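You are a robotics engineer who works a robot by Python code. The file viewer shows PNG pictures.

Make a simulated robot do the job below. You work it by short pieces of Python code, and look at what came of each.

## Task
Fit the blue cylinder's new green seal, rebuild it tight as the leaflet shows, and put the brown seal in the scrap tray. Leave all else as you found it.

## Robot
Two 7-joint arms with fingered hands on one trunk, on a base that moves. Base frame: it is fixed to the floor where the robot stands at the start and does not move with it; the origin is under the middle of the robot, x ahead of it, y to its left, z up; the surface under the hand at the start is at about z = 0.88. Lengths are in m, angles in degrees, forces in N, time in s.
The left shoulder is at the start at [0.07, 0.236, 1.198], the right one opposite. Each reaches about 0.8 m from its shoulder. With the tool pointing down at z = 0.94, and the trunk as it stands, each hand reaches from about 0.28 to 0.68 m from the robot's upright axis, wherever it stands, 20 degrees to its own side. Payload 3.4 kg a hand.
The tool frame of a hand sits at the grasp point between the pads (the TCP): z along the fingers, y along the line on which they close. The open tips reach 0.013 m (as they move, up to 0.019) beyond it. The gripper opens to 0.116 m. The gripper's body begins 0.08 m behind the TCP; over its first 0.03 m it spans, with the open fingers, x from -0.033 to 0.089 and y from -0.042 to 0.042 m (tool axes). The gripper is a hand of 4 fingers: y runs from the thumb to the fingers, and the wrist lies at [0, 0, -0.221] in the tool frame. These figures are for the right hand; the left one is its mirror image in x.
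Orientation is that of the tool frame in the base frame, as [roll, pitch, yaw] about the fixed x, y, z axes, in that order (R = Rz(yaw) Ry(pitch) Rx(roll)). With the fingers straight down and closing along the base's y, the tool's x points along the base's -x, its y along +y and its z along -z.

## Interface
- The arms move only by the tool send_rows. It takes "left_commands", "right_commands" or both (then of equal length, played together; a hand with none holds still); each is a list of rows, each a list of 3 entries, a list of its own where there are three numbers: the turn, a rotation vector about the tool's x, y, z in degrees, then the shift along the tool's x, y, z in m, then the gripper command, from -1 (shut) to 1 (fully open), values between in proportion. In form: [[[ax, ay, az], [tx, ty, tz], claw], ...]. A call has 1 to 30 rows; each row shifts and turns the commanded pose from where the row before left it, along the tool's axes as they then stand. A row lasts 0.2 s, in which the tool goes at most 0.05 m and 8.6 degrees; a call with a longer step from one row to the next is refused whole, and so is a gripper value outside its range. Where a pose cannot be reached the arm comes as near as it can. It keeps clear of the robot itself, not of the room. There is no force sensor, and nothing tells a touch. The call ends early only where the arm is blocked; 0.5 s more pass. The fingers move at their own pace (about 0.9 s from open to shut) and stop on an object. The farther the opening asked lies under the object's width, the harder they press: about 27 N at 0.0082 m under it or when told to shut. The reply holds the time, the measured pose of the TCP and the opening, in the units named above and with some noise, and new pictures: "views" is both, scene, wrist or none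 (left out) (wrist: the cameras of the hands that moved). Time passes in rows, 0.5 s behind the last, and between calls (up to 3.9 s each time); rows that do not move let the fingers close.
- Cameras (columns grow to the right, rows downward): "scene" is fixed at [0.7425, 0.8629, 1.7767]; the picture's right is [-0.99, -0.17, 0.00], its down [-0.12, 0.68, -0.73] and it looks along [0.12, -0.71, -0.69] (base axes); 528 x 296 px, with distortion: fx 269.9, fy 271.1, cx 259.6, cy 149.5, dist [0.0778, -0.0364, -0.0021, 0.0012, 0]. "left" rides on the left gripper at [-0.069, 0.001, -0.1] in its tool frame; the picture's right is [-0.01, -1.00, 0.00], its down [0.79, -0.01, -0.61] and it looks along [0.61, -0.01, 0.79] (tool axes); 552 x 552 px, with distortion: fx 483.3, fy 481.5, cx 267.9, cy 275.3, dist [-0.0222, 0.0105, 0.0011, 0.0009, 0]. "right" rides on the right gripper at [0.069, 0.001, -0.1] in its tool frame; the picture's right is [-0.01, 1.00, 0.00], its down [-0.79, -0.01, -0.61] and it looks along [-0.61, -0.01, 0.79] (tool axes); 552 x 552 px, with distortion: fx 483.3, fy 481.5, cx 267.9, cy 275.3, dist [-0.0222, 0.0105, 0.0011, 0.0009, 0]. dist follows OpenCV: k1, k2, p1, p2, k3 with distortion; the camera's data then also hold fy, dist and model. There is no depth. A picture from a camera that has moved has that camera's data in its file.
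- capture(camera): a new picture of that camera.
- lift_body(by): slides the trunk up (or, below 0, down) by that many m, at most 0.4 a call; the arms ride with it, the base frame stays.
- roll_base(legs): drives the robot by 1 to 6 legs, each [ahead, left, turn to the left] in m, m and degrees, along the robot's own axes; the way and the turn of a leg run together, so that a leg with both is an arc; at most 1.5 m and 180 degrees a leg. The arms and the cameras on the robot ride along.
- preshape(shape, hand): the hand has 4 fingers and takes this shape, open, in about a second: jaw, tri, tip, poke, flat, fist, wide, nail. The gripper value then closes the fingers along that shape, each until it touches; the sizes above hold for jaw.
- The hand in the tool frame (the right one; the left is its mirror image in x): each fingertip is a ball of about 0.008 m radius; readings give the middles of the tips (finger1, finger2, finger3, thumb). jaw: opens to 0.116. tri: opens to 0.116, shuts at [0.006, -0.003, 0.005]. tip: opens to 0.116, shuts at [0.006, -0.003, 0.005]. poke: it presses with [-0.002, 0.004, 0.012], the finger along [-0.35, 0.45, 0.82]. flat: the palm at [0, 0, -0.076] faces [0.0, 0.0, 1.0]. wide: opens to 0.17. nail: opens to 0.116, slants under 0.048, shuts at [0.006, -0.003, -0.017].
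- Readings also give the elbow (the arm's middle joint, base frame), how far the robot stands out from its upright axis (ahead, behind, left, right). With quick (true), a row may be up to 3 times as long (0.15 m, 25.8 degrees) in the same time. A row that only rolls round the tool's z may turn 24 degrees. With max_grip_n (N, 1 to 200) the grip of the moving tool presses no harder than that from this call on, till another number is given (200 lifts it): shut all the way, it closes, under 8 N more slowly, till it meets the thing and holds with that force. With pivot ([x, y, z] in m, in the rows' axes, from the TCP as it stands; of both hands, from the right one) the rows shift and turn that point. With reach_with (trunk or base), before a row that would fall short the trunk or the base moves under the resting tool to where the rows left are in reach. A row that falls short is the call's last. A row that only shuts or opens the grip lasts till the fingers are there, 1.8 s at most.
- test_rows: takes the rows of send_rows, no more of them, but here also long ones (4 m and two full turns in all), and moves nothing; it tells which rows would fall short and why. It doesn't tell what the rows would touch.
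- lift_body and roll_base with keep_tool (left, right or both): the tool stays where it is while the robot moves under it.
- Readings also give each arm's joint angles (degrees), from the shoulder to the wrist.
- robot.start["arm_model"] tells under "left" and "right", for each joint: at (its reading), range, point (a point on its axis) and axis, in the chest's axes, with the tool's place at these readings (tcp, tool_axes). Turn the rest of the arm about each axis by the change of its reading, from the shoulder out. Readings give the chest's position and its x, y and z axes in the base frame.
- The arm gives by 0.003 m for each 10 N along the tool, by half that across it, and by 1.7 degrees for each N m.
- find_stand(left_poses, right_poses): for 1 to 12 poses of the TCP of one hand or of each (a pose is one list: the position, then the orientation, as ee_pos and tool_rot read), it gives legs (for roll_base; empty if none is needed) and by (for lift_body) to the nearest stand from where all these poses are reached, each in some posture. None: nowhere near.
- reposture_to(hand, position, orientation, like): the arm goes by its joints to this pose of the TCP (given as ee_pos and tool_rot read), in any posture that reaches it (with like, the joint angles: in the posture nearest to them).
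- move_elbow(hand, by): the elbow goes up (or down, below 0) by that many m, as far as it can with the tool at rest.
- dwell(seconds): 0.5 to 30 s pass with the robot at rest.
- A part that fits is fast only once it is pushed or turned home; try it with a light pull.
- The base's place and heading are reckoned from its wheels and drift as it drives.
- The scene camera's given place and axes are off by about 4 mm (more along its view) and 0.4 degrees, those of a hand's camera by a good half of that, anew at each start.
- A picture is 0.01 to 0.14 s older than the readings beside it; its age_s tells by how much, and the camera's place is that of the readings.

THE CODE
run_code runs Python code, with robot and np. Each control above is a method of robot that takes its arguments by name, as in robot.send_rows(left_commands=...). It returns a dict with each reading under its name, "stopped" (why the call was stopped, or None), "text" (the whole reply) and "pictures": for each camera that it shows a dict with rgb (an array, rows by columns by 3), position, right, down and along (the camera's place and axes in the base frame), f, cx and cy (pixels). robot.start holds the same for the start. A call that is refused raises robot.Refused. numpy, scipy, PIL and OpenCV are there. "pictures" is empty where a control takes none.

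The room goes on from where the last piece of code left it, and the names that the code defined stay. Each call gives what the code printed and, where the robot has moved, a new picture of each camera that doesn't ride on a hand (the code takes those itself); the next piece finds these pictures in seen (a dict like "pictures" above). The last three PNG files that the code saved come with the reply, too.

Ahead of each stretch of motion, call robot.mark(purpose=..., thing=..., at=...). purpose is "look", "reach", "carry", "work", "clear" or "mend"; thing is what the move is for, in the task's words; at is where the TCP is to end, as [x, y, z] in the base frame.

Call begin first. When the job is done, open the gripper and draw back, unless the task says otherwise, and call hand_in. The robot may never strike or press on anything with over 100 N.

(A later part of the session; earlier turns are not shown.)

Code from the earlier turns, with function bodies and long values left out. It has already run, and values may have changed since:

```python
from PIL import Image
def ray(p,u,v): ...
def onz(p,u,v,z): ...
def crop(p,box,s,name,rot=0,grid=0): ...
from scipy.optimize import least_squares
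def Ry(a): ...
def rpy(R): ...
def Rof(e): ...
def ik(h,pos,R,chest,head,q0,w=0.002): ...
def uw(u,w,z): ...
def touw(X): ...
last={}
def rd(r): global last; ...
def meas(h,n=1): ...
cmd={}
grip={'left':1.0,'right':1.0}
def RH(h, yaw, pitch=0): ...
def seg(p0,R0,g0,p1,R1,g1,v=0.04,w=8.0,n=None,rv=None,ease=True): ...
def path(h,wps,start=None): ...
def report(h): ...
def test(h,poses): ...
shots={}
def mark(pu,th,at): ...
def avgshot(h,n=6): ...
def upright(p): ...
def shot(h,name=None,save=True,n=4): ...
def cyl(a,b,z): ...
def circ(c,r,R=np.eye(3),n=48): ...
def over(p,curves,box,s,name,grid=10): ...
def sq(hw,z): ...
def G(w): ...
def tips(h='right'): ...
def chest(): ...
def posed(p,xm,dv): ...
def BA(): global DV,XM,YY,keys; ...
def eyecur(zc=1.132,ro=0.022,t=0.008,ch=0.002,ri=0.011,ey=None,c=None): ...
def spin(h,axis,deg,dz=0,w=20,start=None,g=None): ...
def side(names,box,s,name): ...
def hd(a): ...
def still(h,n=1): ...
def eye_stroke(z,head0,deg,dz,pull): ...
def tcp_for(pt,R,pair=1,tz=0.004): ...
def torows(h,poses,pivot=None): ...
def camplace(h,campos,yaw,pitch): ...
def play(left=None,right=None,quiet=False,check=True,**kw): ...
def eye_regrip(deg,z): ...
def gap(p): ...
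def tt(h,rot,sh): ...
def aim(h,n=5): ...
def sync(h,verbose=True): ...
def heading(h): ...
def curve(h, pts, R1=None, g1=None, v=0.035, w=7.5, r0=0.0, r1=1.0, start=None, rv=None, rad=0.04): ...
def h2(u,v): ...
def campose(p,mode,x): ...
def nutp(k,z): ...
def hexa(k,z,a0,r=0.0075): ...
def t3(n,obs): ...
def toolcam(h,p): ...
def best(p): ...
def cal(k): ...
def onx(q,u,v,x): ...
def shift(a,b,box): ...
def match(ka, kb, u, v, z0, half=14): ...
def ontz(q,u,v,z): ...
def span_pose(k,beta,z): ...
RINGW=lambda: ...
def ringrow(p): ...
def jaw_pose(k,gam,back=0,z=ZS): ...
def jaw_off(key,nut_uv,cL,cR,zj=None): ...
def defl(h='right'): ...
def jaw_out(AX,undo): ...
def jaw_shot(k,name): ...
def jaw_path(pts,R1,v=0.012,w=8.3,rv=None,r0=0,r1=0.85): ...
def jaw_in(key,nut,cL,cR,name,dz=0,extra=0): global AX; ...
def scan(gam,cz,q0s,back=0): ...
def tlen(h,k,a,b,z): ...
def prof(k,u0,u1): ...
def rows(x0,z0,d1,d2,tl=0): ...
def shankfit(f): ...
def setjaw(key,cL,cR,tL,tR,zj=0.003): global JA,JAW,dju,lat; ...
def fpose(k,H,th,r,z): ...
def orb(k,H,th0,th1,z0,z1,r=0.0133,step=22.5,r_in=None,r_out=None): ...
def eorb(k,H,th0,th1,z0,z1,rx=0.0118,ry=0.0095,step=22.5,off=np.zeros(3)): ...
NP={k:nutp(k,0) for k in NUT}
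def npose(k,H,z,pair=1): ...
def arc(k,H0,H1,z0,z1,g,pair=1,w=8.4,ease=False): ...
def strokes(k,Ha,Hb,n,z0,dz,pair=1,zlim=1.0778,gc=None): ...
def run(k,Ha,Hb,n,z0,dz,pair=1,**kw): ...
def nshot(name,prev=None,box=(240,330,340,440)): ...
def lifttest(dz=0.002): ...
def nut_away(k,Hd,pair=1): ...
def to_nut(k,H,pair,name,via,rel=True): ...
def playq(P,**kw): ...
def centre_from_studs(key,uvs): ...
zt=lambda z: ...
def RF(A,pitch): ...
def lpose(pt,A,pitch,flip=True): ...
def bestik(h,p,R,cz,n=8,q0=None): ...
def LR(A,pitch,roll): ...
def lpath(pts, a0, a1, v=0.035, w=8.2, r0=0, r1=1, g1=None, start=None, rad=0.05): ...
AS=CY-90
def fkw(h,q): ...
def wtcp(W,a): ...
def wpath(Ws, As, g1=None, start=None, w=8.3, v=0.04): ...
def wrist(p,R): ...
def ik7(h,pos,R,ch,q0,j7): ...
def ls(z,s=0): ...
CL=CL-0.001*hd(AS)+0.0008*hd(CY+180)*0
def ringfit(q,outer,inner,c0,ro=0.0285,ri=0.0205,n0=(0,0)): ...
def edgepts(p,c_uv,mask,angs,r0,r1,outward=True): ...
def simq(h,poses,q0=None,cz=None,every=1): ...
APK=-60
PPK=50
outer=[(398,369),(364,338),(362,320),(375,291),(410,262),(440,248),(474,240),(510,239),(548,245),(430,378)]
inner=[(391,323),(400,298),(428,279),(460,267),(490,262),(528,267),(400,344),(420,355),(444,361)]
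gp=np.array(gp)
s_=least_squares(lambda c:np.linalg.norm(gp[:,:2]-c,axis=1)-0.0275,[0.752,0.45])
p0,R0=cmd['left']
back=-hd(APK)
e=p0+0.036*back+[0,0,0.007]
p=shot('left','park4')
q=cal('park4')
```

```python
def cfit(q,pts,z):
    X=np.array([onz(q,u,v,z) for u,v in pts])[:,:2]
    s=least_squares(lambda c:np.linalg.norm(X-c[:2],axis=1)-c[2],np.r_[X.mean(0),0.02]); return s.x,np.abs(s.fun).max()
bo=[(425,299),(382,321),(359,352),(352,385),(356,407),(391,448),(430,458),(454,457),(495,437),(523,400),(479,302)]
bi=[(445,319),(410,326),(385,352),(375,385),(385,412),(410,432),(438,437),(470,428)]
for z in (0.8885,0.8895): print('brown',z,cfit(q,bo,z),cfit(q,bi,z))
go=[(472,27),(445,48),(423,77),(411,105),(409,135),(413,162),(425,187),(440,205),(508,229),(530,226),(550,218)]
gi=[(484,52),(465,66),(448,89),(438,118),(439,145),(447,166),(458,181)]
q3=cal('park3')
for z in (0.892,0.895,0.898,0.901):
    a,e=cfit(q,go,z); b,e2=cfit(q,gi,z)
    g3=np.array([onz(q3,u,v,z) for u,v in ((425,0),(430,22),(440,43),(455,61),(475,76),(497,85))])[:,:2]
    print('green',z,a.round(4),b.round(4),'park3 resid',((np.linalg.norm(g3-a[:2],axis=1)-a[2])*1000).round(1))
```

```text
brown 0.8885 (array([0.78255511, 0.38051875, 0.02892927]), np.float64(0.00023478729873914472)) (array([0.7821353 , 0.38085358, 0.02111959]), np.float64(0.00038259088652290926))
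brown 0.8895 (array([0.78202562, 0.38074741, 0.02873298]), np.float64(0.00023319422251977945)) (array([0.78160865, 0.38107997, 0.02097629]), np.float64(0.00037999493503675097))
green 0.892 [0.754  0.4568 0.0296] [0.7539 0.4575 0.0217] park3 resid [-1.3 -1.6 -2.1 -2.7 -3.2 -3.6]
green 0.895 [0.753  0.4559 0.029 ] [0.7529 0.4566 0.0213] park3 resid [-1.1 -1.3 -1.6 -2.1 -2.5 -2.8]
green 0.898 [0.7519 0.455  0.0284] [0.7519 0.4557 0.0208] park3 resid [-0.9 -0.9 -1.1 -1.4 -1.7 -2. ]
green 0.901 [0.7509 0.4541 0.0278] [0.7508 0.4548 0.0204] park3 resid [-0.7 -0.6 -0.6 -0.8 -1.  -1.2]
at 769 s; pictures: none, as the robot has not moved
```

```python
BROWN=np.array([0.782,0.3808,0.8895]); GPEG=np.array([0.7525,0.4558,0.])
def lg(z,s=0,t=0,pi=68): return lpose(CL+[0,0,z]+s*hd(AS)+t*hd(AS+90),AS,pi)[0]
for AG in (-55,-62,-70):
    GP=lpose(GPEG+[0,0,0.894],AG,68); go_=G(0.076)
    seq=[(GP[0]+[0,0,0.03],GP[1],go_),(GP[0],GP[1],go_),(GP[0]+[0,0,0.06],GP[1],go_),(np.array([0.73,0.15,1.10]),LR(-95,68,180),go_),(lg(1.11),LR(AS,68,180),go_),(lg(0.931),LR(AS,68,180),go_)]
    print(AG); test('left',seq)
print(np.array(last['left_fingertips']))
for pi in (65,68,72):
    p_,R_=lpose(CL+[0,0,0.931],AS,pi)
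    # where do the near rods (top 1.073) stand in the tool frame
    for z in (0.93,1.0,1.073):
        X=CL-0.029*hd(AS)+0.029*hd(AS+90)+[0,0,z]; print(pi,z,(R_.T@(X-p_)).round(3))
```

```text
-55
every row is in reach
left fingertips at the last pose, as now bent (base frame): [[0.737, -0.233, 0.966], [0.744, -0.22, 0.931], [0.665, -0.181, 0.931], [0.659, -0.193, 0.966]]
-62
every row is in reach
left fingertips at the last pose, as now bent (base frame): [[0.737, -0.233, 0.966], [0.744, -0.22, 0.931], [0.665, -0.181, 0.931], [0.659, -0.193, 0.966]]
-70
every row is in reach
left fingertips at the last pose, as now bent (base frame): [[0.737, -0.233, 0.966], [0.744, -0.22, 0.931], [0.665, -0.181, 0.931], [0.659, -0.193, 0.966]]
[[-0.0196  0.0442  0.0057]
 [ 0.0188  0.0434  0.0046]
 [ 0.019  -0.0446  0.0051]
 [-0.0189 -0.0445  0.0047]]
65 0.93 [ 0.032  0.029 -0.021]
65 1.0 [-0.031  0.029 -0.05 ]
65 1.073 [-0.097  0.029 -0.081]
68 0.93 [ 0.031  0.029 -0.022]
68 1.0 [-0.034  0.029 -0.048]
68 1.073 [-0.102  0.029 -0.075]
72 0.93 [ 0.029  0.029 -0.022]
72 1.0 [-0.038  0.029 -0.044]
72 1.073 [-0.107  0.029 -0.066]
at 769 s; pictures: scene
```

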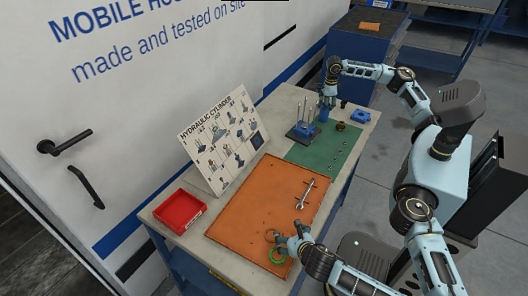

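```python
print('rim inner',[touw(onz(q,u,v,0.891)).round(4) for u,v in ((362,3),(250,108),(150,203))])
AG=-72; PG=68
GP=lpose(GPEG+[0,0,0.8945],AG,PG); pre=GP[0]+[0,0,0.022]
p0=cmd['left'][0]
P=lpath([p0+[0.003,0.005,0.026],pre+[0,-0.005,0.012],pre],(APK,PPK,180),(AG,PG,180),v=0.025,w=6,r0=0.15,r1=0.95,rad=0.02,g1=G(0.072))
for p_,R_,g_ in P: print((p_+R_@[0.019,0.044,0.005]).round(3),(p_+R_@[0.019,-0.044,0.005]).round(3))
mark('reach','green seal',GP[0])
play(left=P); defl('left'); sync('left'); print(touw(last['left_elbow']))
p=shot('left','green1'); p['aim']=cmd['left']
```

```text
rim inner [array([0.4801, 0.6877, 0.891 ]), array([0.4827, 0.6463, 0.891 ]), array([0.4853, 0.6058, 0.891 ])]
[0.755 0.417 0.907] [0.679 0.373 0.907]
[0.758 0.42  0.92 ] [0.681 0.377 0.92 ]
[0.768 0.432 0.927] [0.689 0.393 0.927]
[0.779 0.446 0.928] [0.698 0.411 0.928]
[0.789 0.459 0.928] [0.707 0.429 0.928]
[0.794 0.467 0.922] [0.711 0.44  0.922]
[0.794 0.469 0.916] [0.711 0.442 0.916]
left pos [0.7543 0.4518 0.9363] err mm [ 1.  -1.6  0.3] deg [0.2 0.2 0. ] w 0.0734 q [112.9, 117.0, -110.1, 93.3, -33.3, 74.7, -172.5] t 771.2
  tool-frame err mm [-1.   0.5  1.6] deg [ 0.   0.2 -0.1] tips y [44.2, 43.4, -44.6, -44.5] z [5.7, 4.6, 5.1, 4.7]
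sync left drift [ 0.8 -0.1 -0.1] [ 0.03 -0.   -0.01] meas-aim [ 0.2 -1.6  0.4]
[0.13193547 0.71261072 1.0162    ]
at 771 s; pictures: scene, green1.png
```

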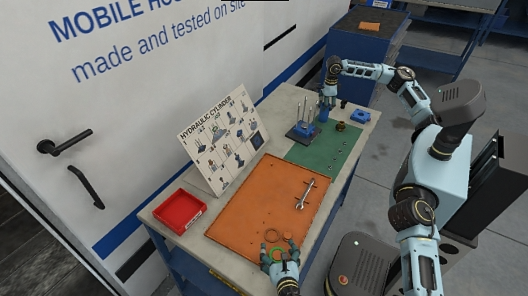

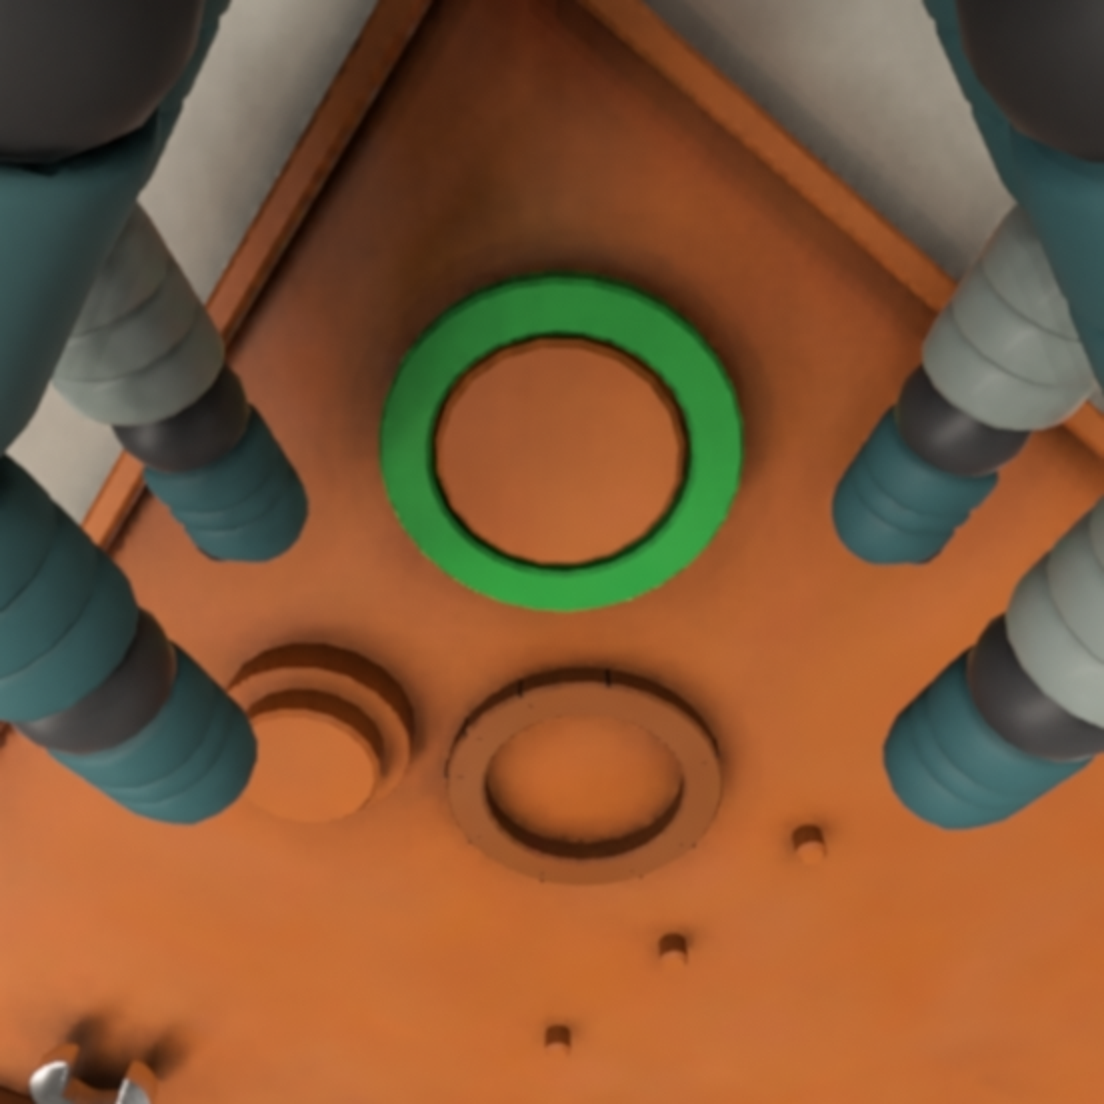

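```python
p=shots['green1']; rgb=p['rgb'].astype(float); gm=((rgb[...,1]-rgb[...,0]>20)&(rgb[...,1]-rgb[...,2]>25)).astype(float)
oo=edgepts(p,(281,224),gm,np.arange(0,360,15),40,110,True); ii=edgepts(p,(281,224),gm,np.arange(0,360,15),40,110,False)
q=cal('green1')
oo2=[x for x in oo if x[1]>190]
for z in (0.894,0.8965,0.899): print(z,cfit(q,oo2,z),cfit(q,ii,z))
t,Rt=best(p)
qt=toolcam('left',p)
def onxp(qt,u,v,x): o,d=ray(qt,u,v); return o+d*(x-o[0])/d[0]
for nm,(u,v) in dict(ball=(124,253),kn=(90,206),mid=(68,172),mid2=(58,135)).items():
    X=onxp(qt,u,v,0.019); W=GP[0]+GP[1]@X; print(nm,X.round(4),touw(W).round(4))
print('rim',[touw(onz(q,u,v,0.891)).round(4) for u,v in ((212,3),(160,90),(115,165),(55,262),(190,3),(105,150))])
print('brown',cfit(q,[(224,388),(235,420),(271,440),(320,438),(347,423),(360,390),(304,342),(260,347)],0.8895))
```

```text
0.894 (array([0.75182296, 0.45195039, 0.02945065]), np.float64(0.00021682516768377347)) (array([0.75154333, 0.45226473, 0.02100387]), np.float64(0.00030827084886630995))
0.8965 (array([0.75149542, 0.45307412, 0.02893727]), np.float64(0.00021304549473643436)) (array([0.75122067, 0.45338298, 0.02063773]), np.float64(0.00030289710488712665))
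0.899 (array([0.75116788, 0.45419785, 0.02842389]), np.float64(0.00020926582178676378)) (array([0.750898  , 0.45450122, 0.0202716 ]), np.float64(0.0002975233609047688))
ball [ 0.019  -0.0461  0.0051] [0.4964 0.6713 0.8945]
kn [ 0.019  -0.05   -0.0134] [0.4825 0.6821 0.9014]
mid [ 0.019  -0.0517 -0.0246] [0.4746 0.689  0.9056]
mid2 [ 0.019  -0.0502 -0.035 ] [0.4696 0.6974 0.9095]
rim [array([0.4774, 0.7353, 0.891 ]), array([0.4788, 0.7078, 0.891 ]), array([0.48  , 0.6799, 0.891 ]), array([0.4814, 0.6358, 0.891 ]), array([0.473 , 0.7316, 0.891 ]), array([0.4753, 0.6821, 0.891 ])]
brown (array([0.78085317, 0.37892453, 0.02868245]), np.float64(0.0004044236579345342))
at 771 s; pictures: none, as the robot has not moved
```

```python
GC_=np.array([0.7513,0.4535,0.8943])
tgt=lpose(GC_,AG,PG)[0]+(cmd['left'][0]-t)*0.5
mark('reach','green seal',tgt)
play(left=path('left',[dict(p=tgt,R=GP[1],g=G(0.068),v=0.008)])); defl('left'); print(touw(last['left_elbow']))
p=shot('left','green2'); p['aim']=cmd['left']
def greenfit(k,c_uv=(285,258),z0=None,skip=lambda u,v:False):
    p=shots[k]; rgb=p['rgb'].astype(float); gm=((rgb[...,1]-rgb[...,0]>20)&(rgb[...,1]-rgb[...,2]>25)).astype(float)
    oo=[x for x in edgepts(p,c_uv,gm,np.arange(-20,201,10),40,125,True) if not skip(*x)]
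    ii=[x for x in edgepts(p,c_uv,gm,np.arange(170,371,10),40,125,False)]
    q=cal(k); t,Rt=best(p); b=t+Rt@[0.019,0,0.005]
    c,R,res=ringfit(q,oo,ii,b+[0,0,0.002],ro=0.0287,ri=0.0208); H=np.degrees(np.arctan2(Rt[1,2],Rt[0,2]))
    m=c-R[:,2]*0.0025
    print('mid centre',m.round(4),'rel ball fwd/left/up mm',round((m-b)@hd(H)*1000,1),round((m-b)@hd(H+90)*1000,1),round((m-b)[2]*1000,1),'tilt fwd',np.degrees(np.arcsin(-R[:,2]@hd(H))).round(1),'side',np.degrees(np.arcsin(R[:,2]@hd(H+90))).round(1),'res',np.abs(res).mean().round(2),np.abs(res).max())
    return m,R
greenfit('green2')
```

```text
left pos [0.7515 0.4496 0.9146] err mm [-0.7 -1.7  0.8] deg [0.2 0.2 0. ] w 0.0682 q [121.9, 119.5, -117.6, 93.2, -38.3, 75.6, -172.2] t 772.6
  tool-frame err mm [-1.2 -1.2  1. ] deg [ 0.   0.2 -0.1] tips y [42.8, 41.6, -41.5, -42.0] z [4.9, 4.9, 5.4, 5.1]
[0.13217234 0.70603623 0.9968    ]
mid centre [0.7517 0.4526 0.8957] rel ball fwd/left/up mm 0.9 0.6 1.2 tilt fwd 0.0 side -0.4 res 0.13 0.75
at 773 s; pictures: scene, green2.png
```

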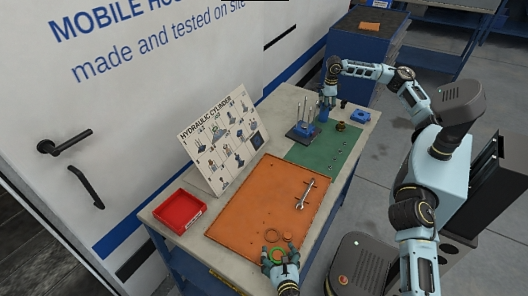

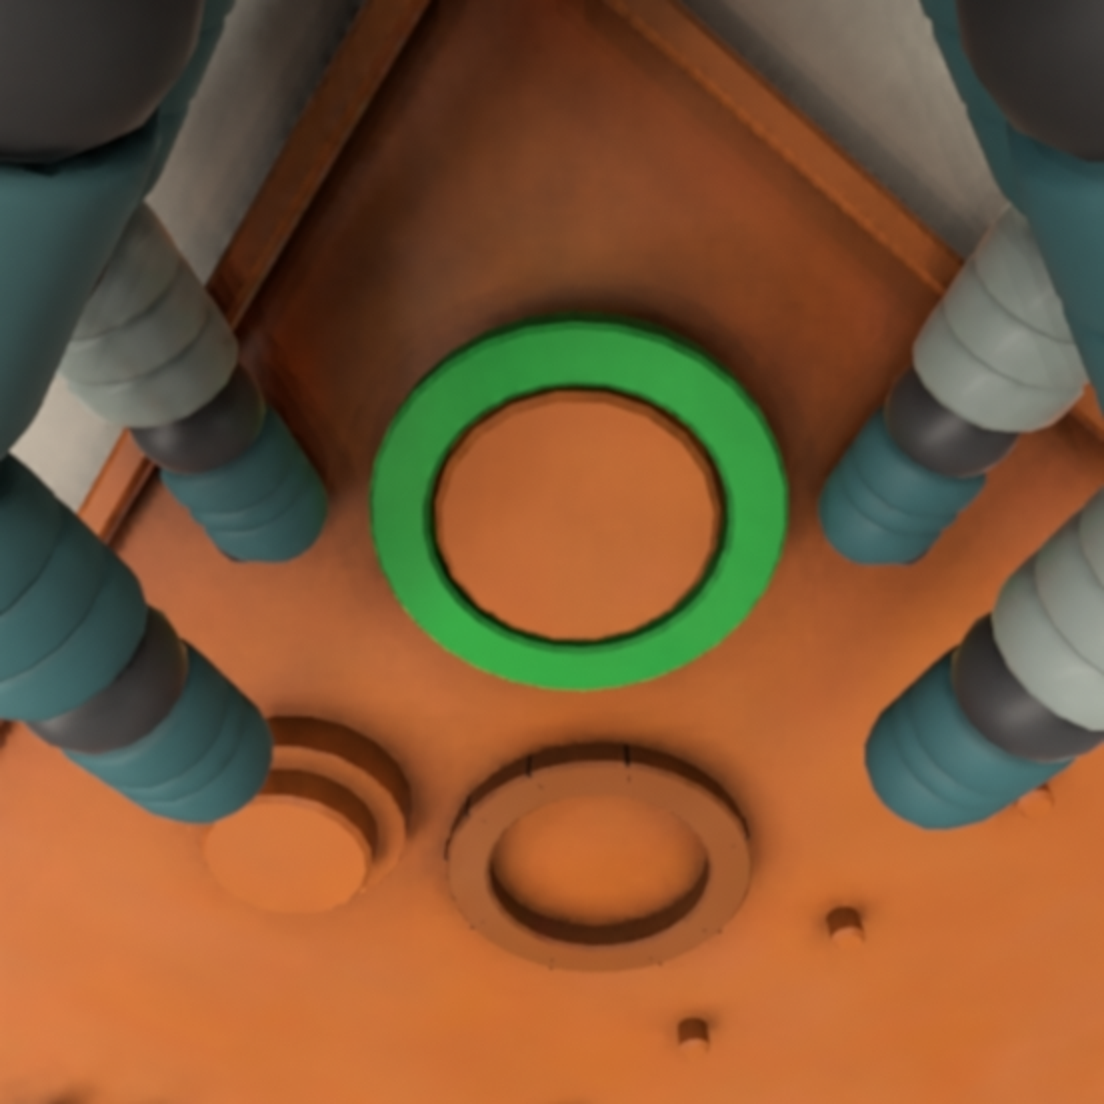

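```python
tgt=cmd['left'][0]+0.0007*hd(AG)+0.0006*hd(AG+90)+[0,0,0.0003]
play(left=[(tgt,GP[1],grip['left']),(tgt,GP[1],G(0.052))],max_grip_n=2); defl('left')
p=shot('left','green3',save=False); p['aim']=cmd['left']
greenfit('green3',skip=lambda u,v:220<v<285); crop(p,(130,140,450,360),4,'c.png',grid=10)
```

```text
left pos [0.753  0.4521 0.9153] err mm [-0.   1.3  1.2] deg [0.2 0.1 0.1] w 0.0517 q [121.9, 119.2, -117.7, 92.9, -38.2, 75.6, -172.3] t 774.3
  tool-frame err mm [-0.6  0.4 -1.6] deg [-0.1  0.2 -0.1] tips y [34.0, 34.4, -35.3, -34.1] z [4.7, 5.0, 4.9, 3.9]
mid centre [0.7516 0.4528 0.8949] rel ball fwd/left/up mm 1.1 -0.7 0.2 tilt fwd 0.8 side -0.4 res 0.13 0.44
at 774 s; pictures: scene, c.png
```

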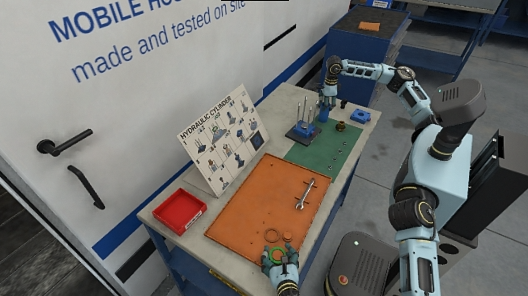

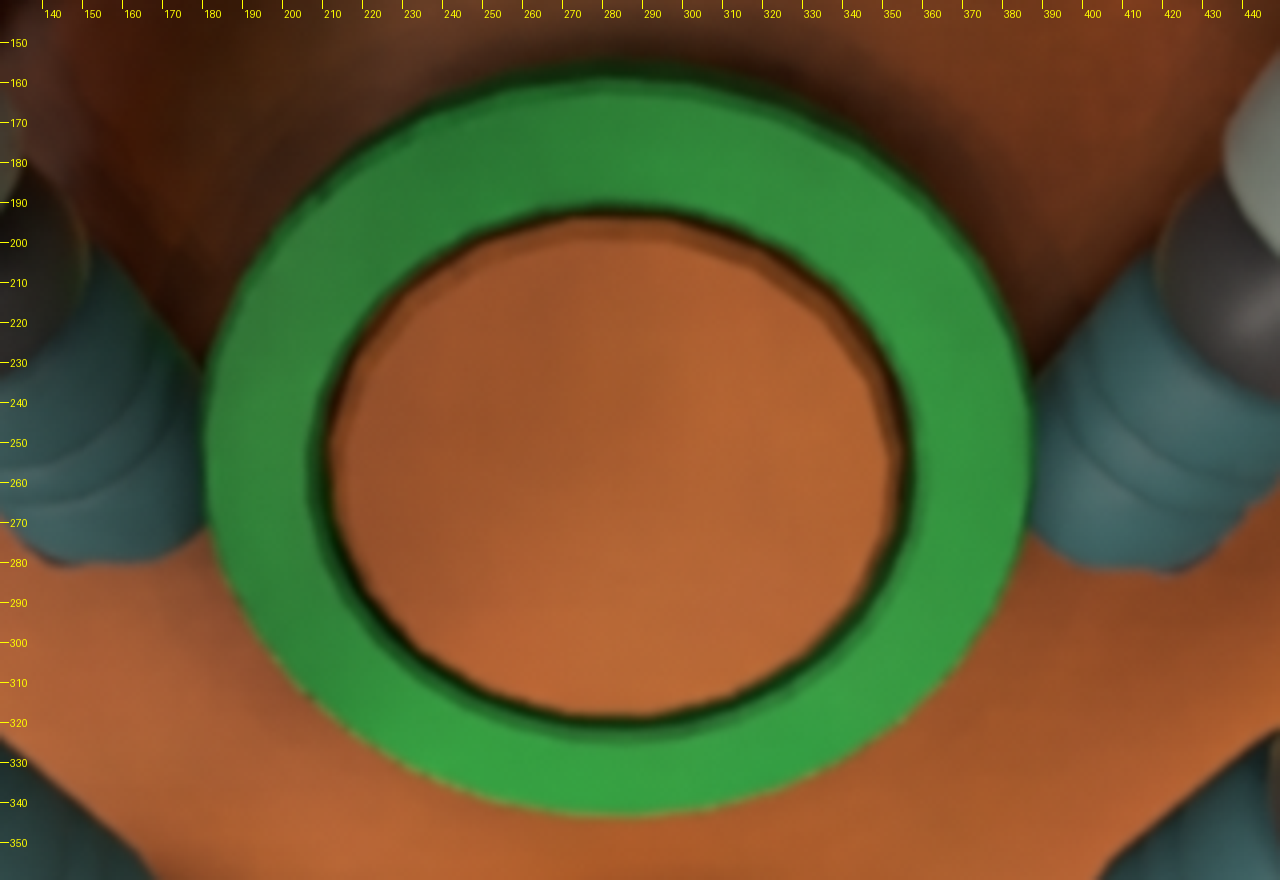

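```python
p0,R0=cmd['left']; g=grip['left']
mark('carry','green seal',lg(0.932))
play(left=[(p0+[0,0,z],R0,g) for z in (0.002,0.005,0.010,0.018,0.028,0.035)],max_grip_n=2); defl('left')
p=shot('left','green4',save=False); p['aim']=cmd['left']
greenfit('green4',skip=lambda u,v:220<v<285); side(['green3','green4'],(130,140,450,360),2,'c.png')
```

```text
left pos [0.7522 0.4516 0.9483] err mm [-0.8  0.8 -0.8] deg [0.3 0.1 0.3] w 0.0517 q [120.8, 118.5, -111.6, 94.2, -38.3, 77.3, -167.1] t 776.1
  tool-frame err mm [ 1.1 -0.6 -0.6] deg [-0.3  0.3 -0.2] tips y [34.0, 34.1, -34.3, -34.1] z [4.7, 3.6, 4.1, 3.9]
mid centre [0.7516 0.4547 0.9278] rel ball fwd/left/up mm -1.4 0.3 -1.5 tilt fwd 34.1 side -2.8 res 0.1 0.25
at 776 s; pictures: scene, c.png
```

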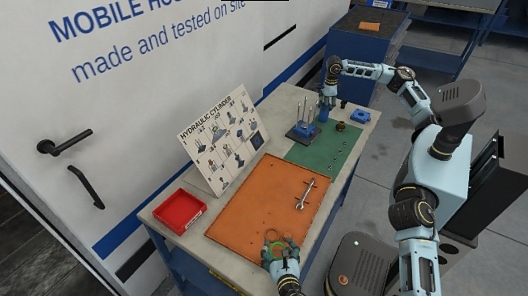

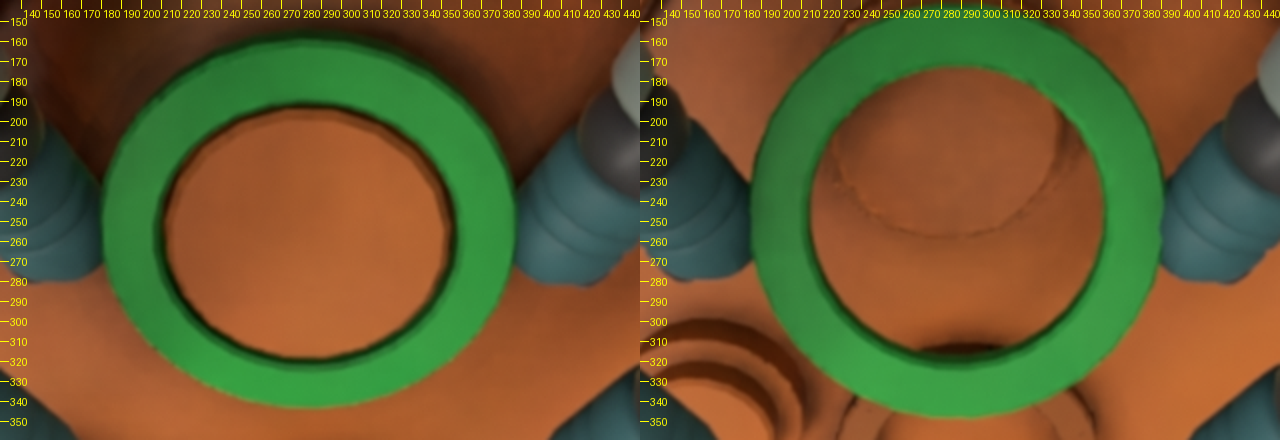

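```python
p=shot('left','green5',save=False); p['aim']=cmd['left']; greenfit('green5',skip=lambda u,v:220<v<285)
p0,R0=cmd['left']
play(left=[(p0+[0,0,0.002],R0,G(0.0485)),(p0+[0,0,0.004],R0,G(0.0485))],max_grip_n=2.5); defl('left')
p=shot('left','green6',save=False); p['aim']=cmd['left']
greenfit('green6',skip=lambda u,v:220<v<285); side(['green5','green6'],(130,120,450,360),2,'c.png')
```

```text
mid centre [0.7516 0.4547 0.9278] rel ball fwd/left/up mm -1.4 0.3 -1.5 tilt fwd 34.2 side -2.5 res 0.1 0.24
left pos [0.7531 0.4508 0.9527] err mm [ 0.1 -0.  -0.4] deg [0.1 0.1 0.2] w 0.0489 q [120.8, 118.3, -111.2, 94.2, -38.3, 77.5, -166.7] t 777.2
  tool-frame err mm [0.4 0.1 0.2] deg [-0.2  0.1 -0.2] tips y [32.1, 33.8, -34.3, -31.9] z [4.9, 4.9, 5.0, 4.8]
mid centre [0.752  0.4544 0.9316] rel ball fwd/left/up mm -1.0 0.0 -1.6 tilt fwd 34.6 side -2.5 res 0.09 0.27
at 777 s; pictures: scene, c.png
```

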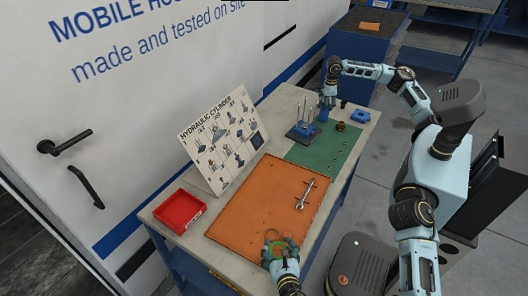

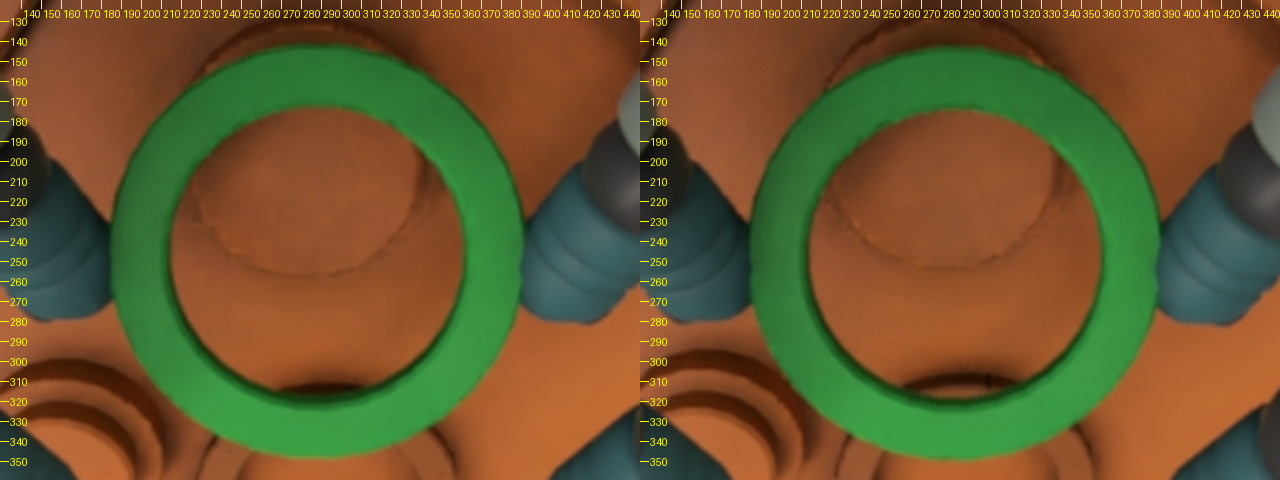

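```python
p=shots['green6']; Image.fromarray(p['rgb']).resize((1104,1104),Image.BICUBIC).save('g6.png')
qt=toolcam('left',p)
# draw the near rods as they'd stand in the tool frame at the seat, at the two finger planes
cur=[]
for pi in (68,78):
    p_,R_=lpose(CL+[0,0,0.932],AS,pi)
    for sy in (-1,1):
        a=R_.T@(CL-0.029*hd(AS)+sy*0.029*hd(AS+90)+[0,0,0.93]-p_); d=R_.T@[0,0,1.]
        for x in (0.019,-0.019):
            c=a+d*(x-a[0])/d[0]; cur.append(circ(c,0.004,Ry(90)))
over(qt,[np.vstack(cur[:4])[i*49:(i+1)*49] for i in range(4)]+cur[4:],(0,0,552,552),2,'c.png',grid=20)
```

```text
at 777 s; pictures: g6.png, c.png
```

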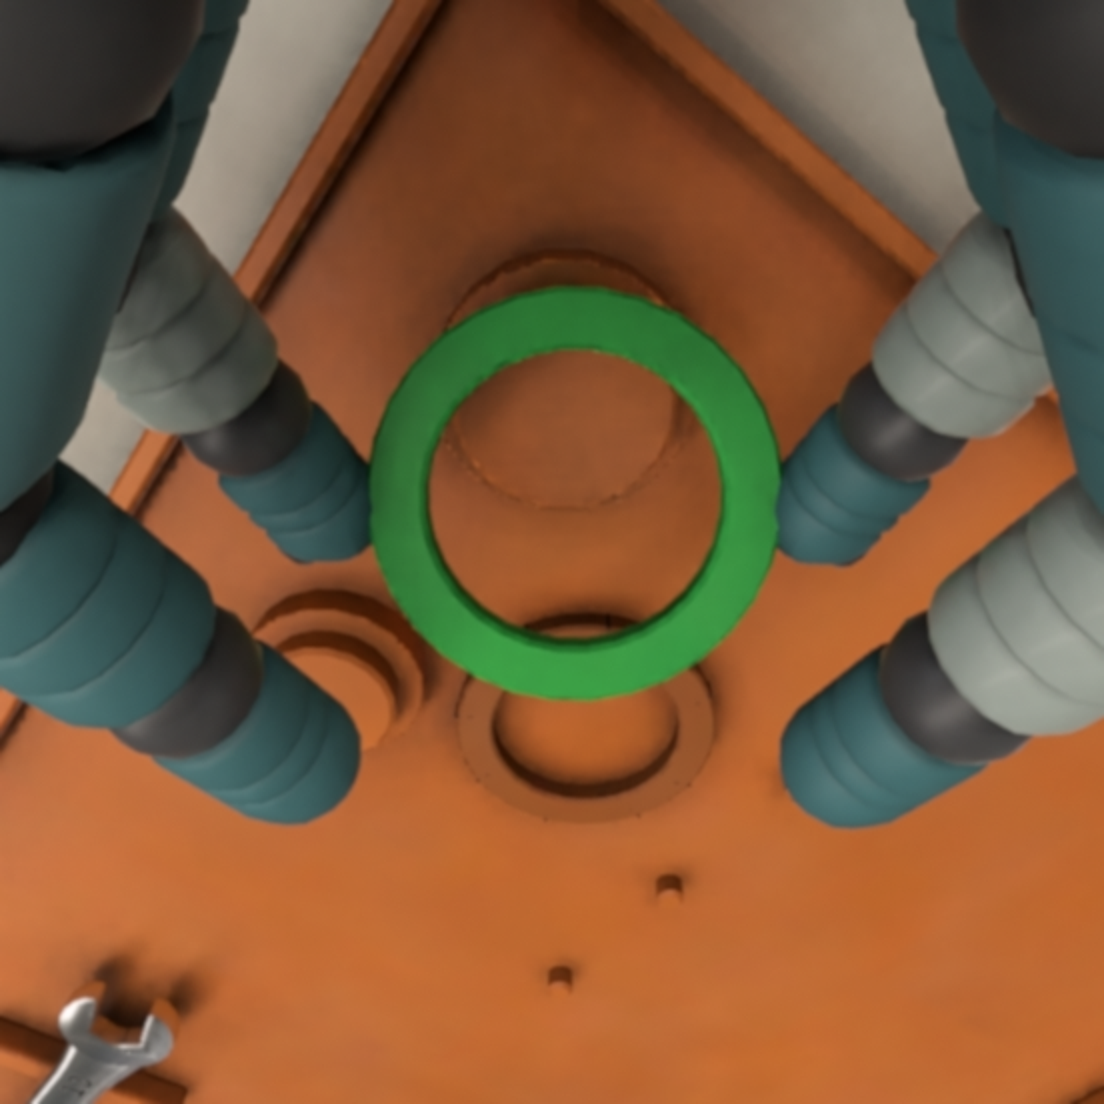

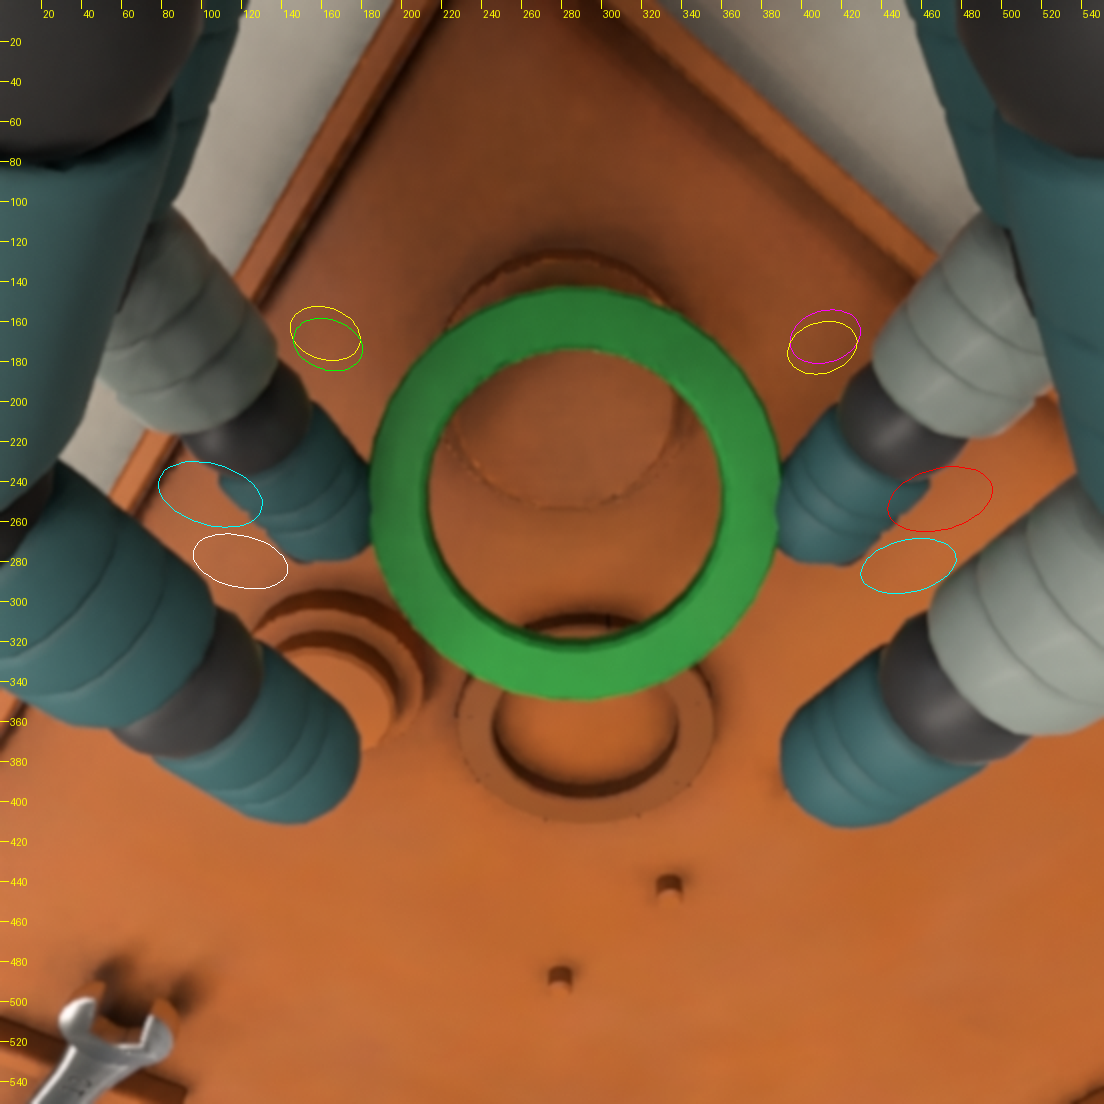

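```python
print({k:np.round(v,4) for k,v in NP.items()})
p0=cmd['left'][0]; pre=lg(1.108)
P=lpath([p0+[0,-0.03,0.10],np.array([0.73,0.12,1.15]),pre+[0.003,0.02,0.025],pre],(AG,PG,180),(AS,68,180),v=0.04,r0=0.15,r1=0.85,rad=0.06)
print(len(P)); mark('carry','green seal',lg(0.932))
play(left=P,max_grip_n=2.5); defl('left'); sync('left'); print(touw(last['left_elbow']))
p=shot('left','green7'); p['aim']=cmd['left']
greenfit('green7',skip=lambda u,v:220<v<285)
```

```text
{'NL': array([ 0.6916, -0.1642,  0.    ]), 'NR': array([ 0.6649, -0.2162,  0.    ]), 'FR': array([ 0.7173, -0.2422,  0.    ]), 'FL': array([ 0.7432, -0.1898,  0.    ])}
21
left pos [ 0.7052 -0.203   1.1261] err mm [ 2.2 -0.5 -1.4] deg [-0.1  0.1  0.2] w 0.0483 q [106.6, -1.9, -92.8, 32.7, -17.8, 68.1, -156.4] t 782.9
  tool-frame err mm [1.5 2.2 0. ] deg [-0.2 -0.1 -0.1] tips y [32.1, 32.2, -33.5, -31.9] z [4.9, 5.1, 4.8, 4.8]
sync left drift [-0.1 -0.5  0.4] [0.01 0.04 0.02] meas-aim [ 2.3 -0.  -1.8]
[0.48334254 0.42594136 1.1439    ]
mid centre [ 0.7056 -0.1994  1.1074] rel ball fwd/left/up mm -1.4 0.1 -0.6 tilt fwd 34.1 side 8.4 res 0.23 0.67
at 783 s; pictures: scene, green7.png
```

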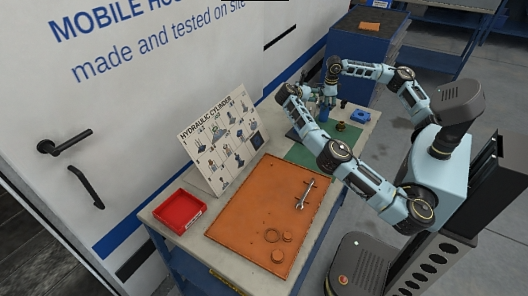

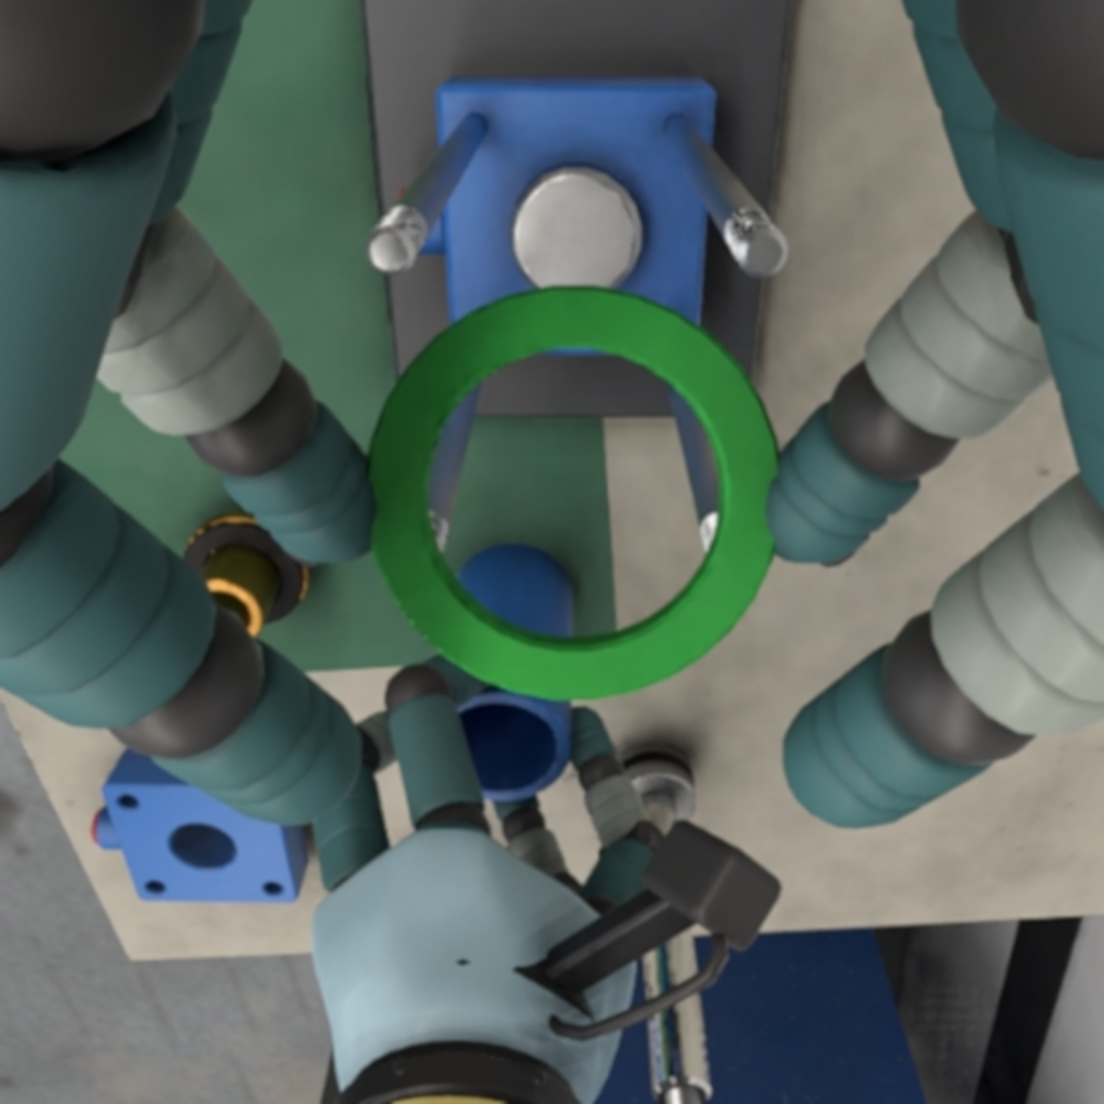

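```python
q=cal('green7'); t,Rt=best(shots['green7'])
a=onz(q,196,125,1.073); b=onz(q,383,126,1.073); m=(a+b)/2
print('near rods',a.round(4),b.round(4),np.linalg.norm(a-b),'hd',np.degrees(np.arctan2(*(b-a)[1::-1]))-90)
c1=m+0.029*hd(AS); c2=onz(q,289,116.5,0.934)
ball=t+Rt@[0.019,0,0.005]
for c in (c1,c2,CL): print(c.round(4),'rel ball fwd/left',((c-ball)@hd(AS)*1000).round(1),((c-ball)@hd(AS+90)*1000).round(1))
print('aim ball',cmd['left'][0]+cmd['left'][1]@[0.019,0,0.005],ball)
crop(shots['green7'],(170,30,410,170),5,'c.png',grid=10)
```

```text
near rods [ 0.6915 -0.163   1.073 ] [ 0.7444 -0.1897  1.073 ] 0.05928040186655768 hd -116.74596987847546
[ 0.7048 -0.2022  1.073 ] rel ball fwd/left 1.4 0.6
[ 0.7058 -0.2013  0.934 ] rel ball fwd/left 0.2 1.0
[ 0.7041 -0.2003  0.    ] rel ball fwd/left 0.1 -0.8
aim ball [ 0.704038   -0.20074713  1.10836068] [ 0.70492586 -0.20063264  1.10799666]
at 783 s; pictures: c.png
```

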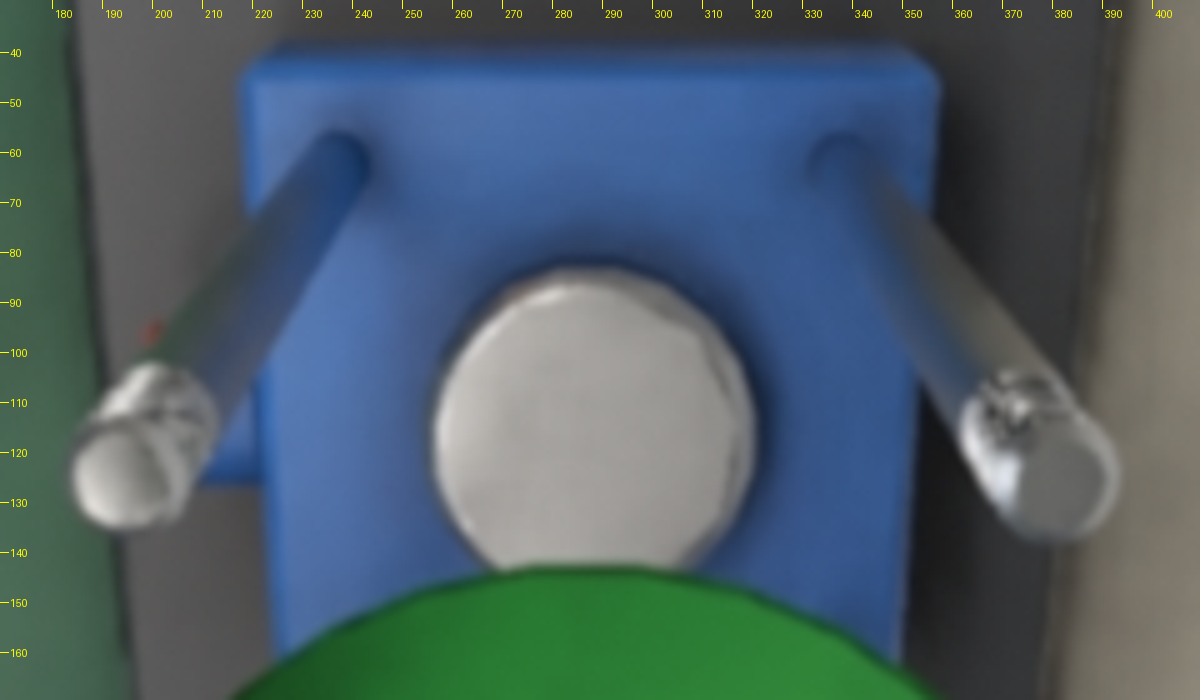

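```python
CL=np.array([0.7046,-0.2013,0]); R68=LR(AS,68,180); g=grip['left']
P=[(lg(z),R68,g) for z in (1.10,1.085,1.065,1.04,1.015,0.99,0.972,0.961,0.957)]
play(left=P,max_grip_n=2.5); defl('left'); print(touw(last['left_elbow']))
p=shot('left','green8'); p['aim']=cmd['left']
greenfit('green8',skip=lambda u,v:220<v<285)
```

```text
left pos [ 0.7021 -0.2018  0.9771] err mm [-1.4  1.7  0.6] deg [-0.1  0.1  0.1] w 0.0479 q [92.0, 5.2, -95.6, 48.0, -19.8, 55.1, -167.6] t 785.4
  tool-frame err mm [-0.2 -2.  -1.1] deg [-0.1 -0.1 -0.1] tips y [32.1, 34.0, -32.2, -31.9] z [4.9, 4.2, 4.8, 4.8]
[0.49773829 0.45885188 1.0746    ]
mid centre [ 0.7046 -0.1994  0.9565] rel ball fwd/left/up mm -1.3 0.1 -0.4 tilt fwd 28.2 side -8.0 res 0.1 0.38
at 785 s; pictures: scene, green8.png
```

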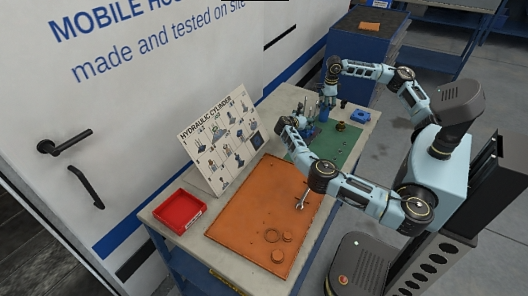

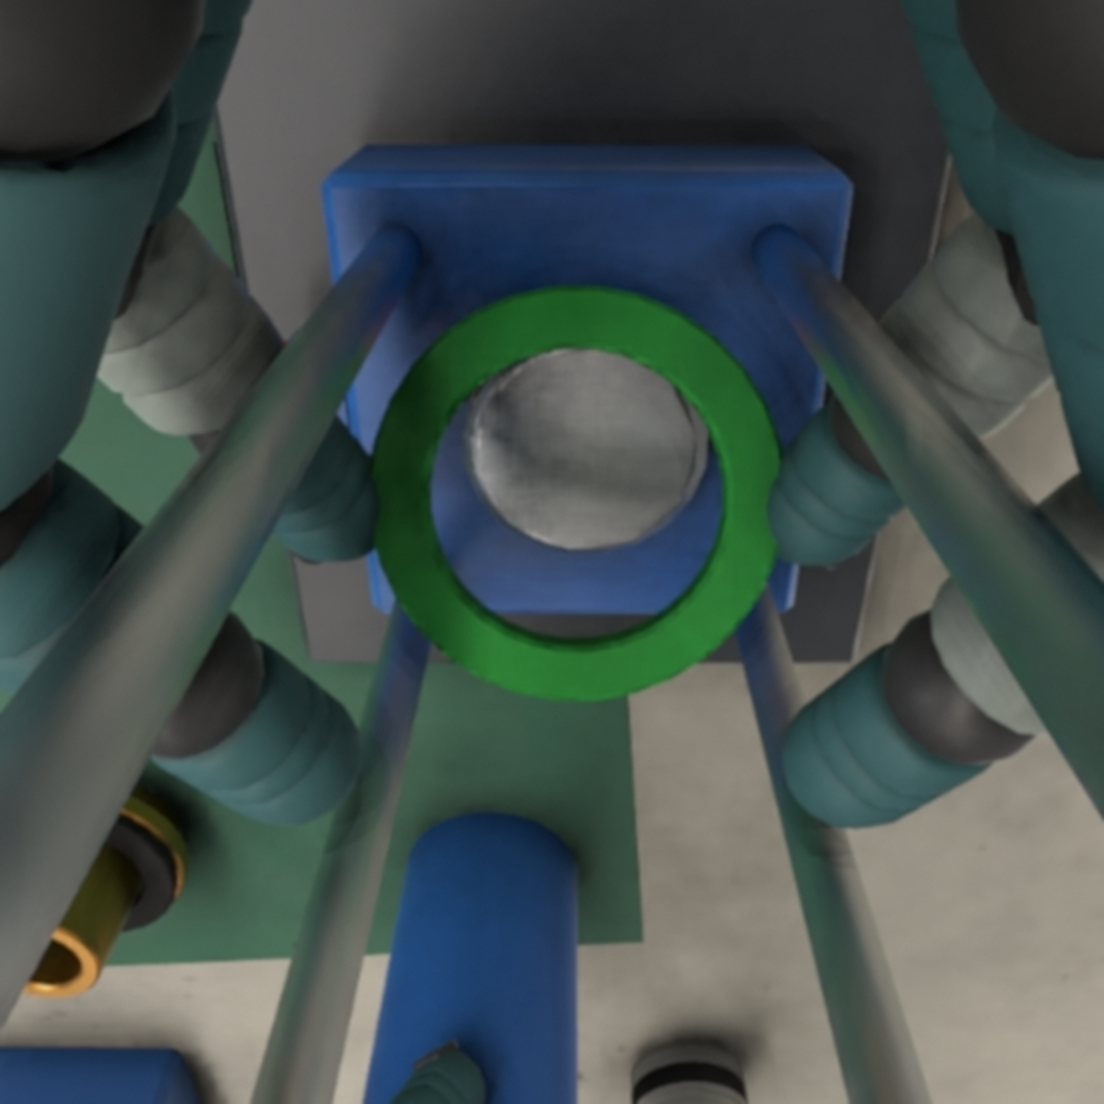

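```python
q=cal('green8'); t,Rt=best(shots['green8']); ball=t+Rt@[0.019,0,0.005]
crop(shots['green8'],(170,100,430,300),5,'c.png',grid=10)
a=onz(q,196.5,127,0.922); b=onz(q,392,128,0.922); print(np.linalg.norm(a-b)); c1=(a+b)/2+0.029*hd(AS)
c2=cfit(q,[(233,220),(243,250),(268,270),(293,275),(320,269),(343,249),(354,220),(341,190),(245,190)],0.932); print(c2)
for c in (c1,np.r_[c2[0][:2],0]): print(c.round(4),'rel ball fwd/left',((c-ball)@hd(AS)*1000).round(1),((c-ball)@hd(AS+90)*1000).round(1))
print('aim ball',cmd['left'][0]+cmd['left'][1]@[0.019,0,0.005],ball)
```

```text
0.06208850862058714
(array([ 0.70481842, -0.20352345,  0.01955704]), np.float64(0.0004945512611907454))
[ 0.7049 -0.2034  0.922 ] rel ball fwd/left 2.0 2.2
[ 0.7048 -0.2035  0.    ] rel ball fwd/left 2.2 2.2
aim ball [ 0.7046 -0.2013  0.957 ] [ 0.70389384 -0.20057791  0.95696008]
at 785 s; pictures: c.png
```

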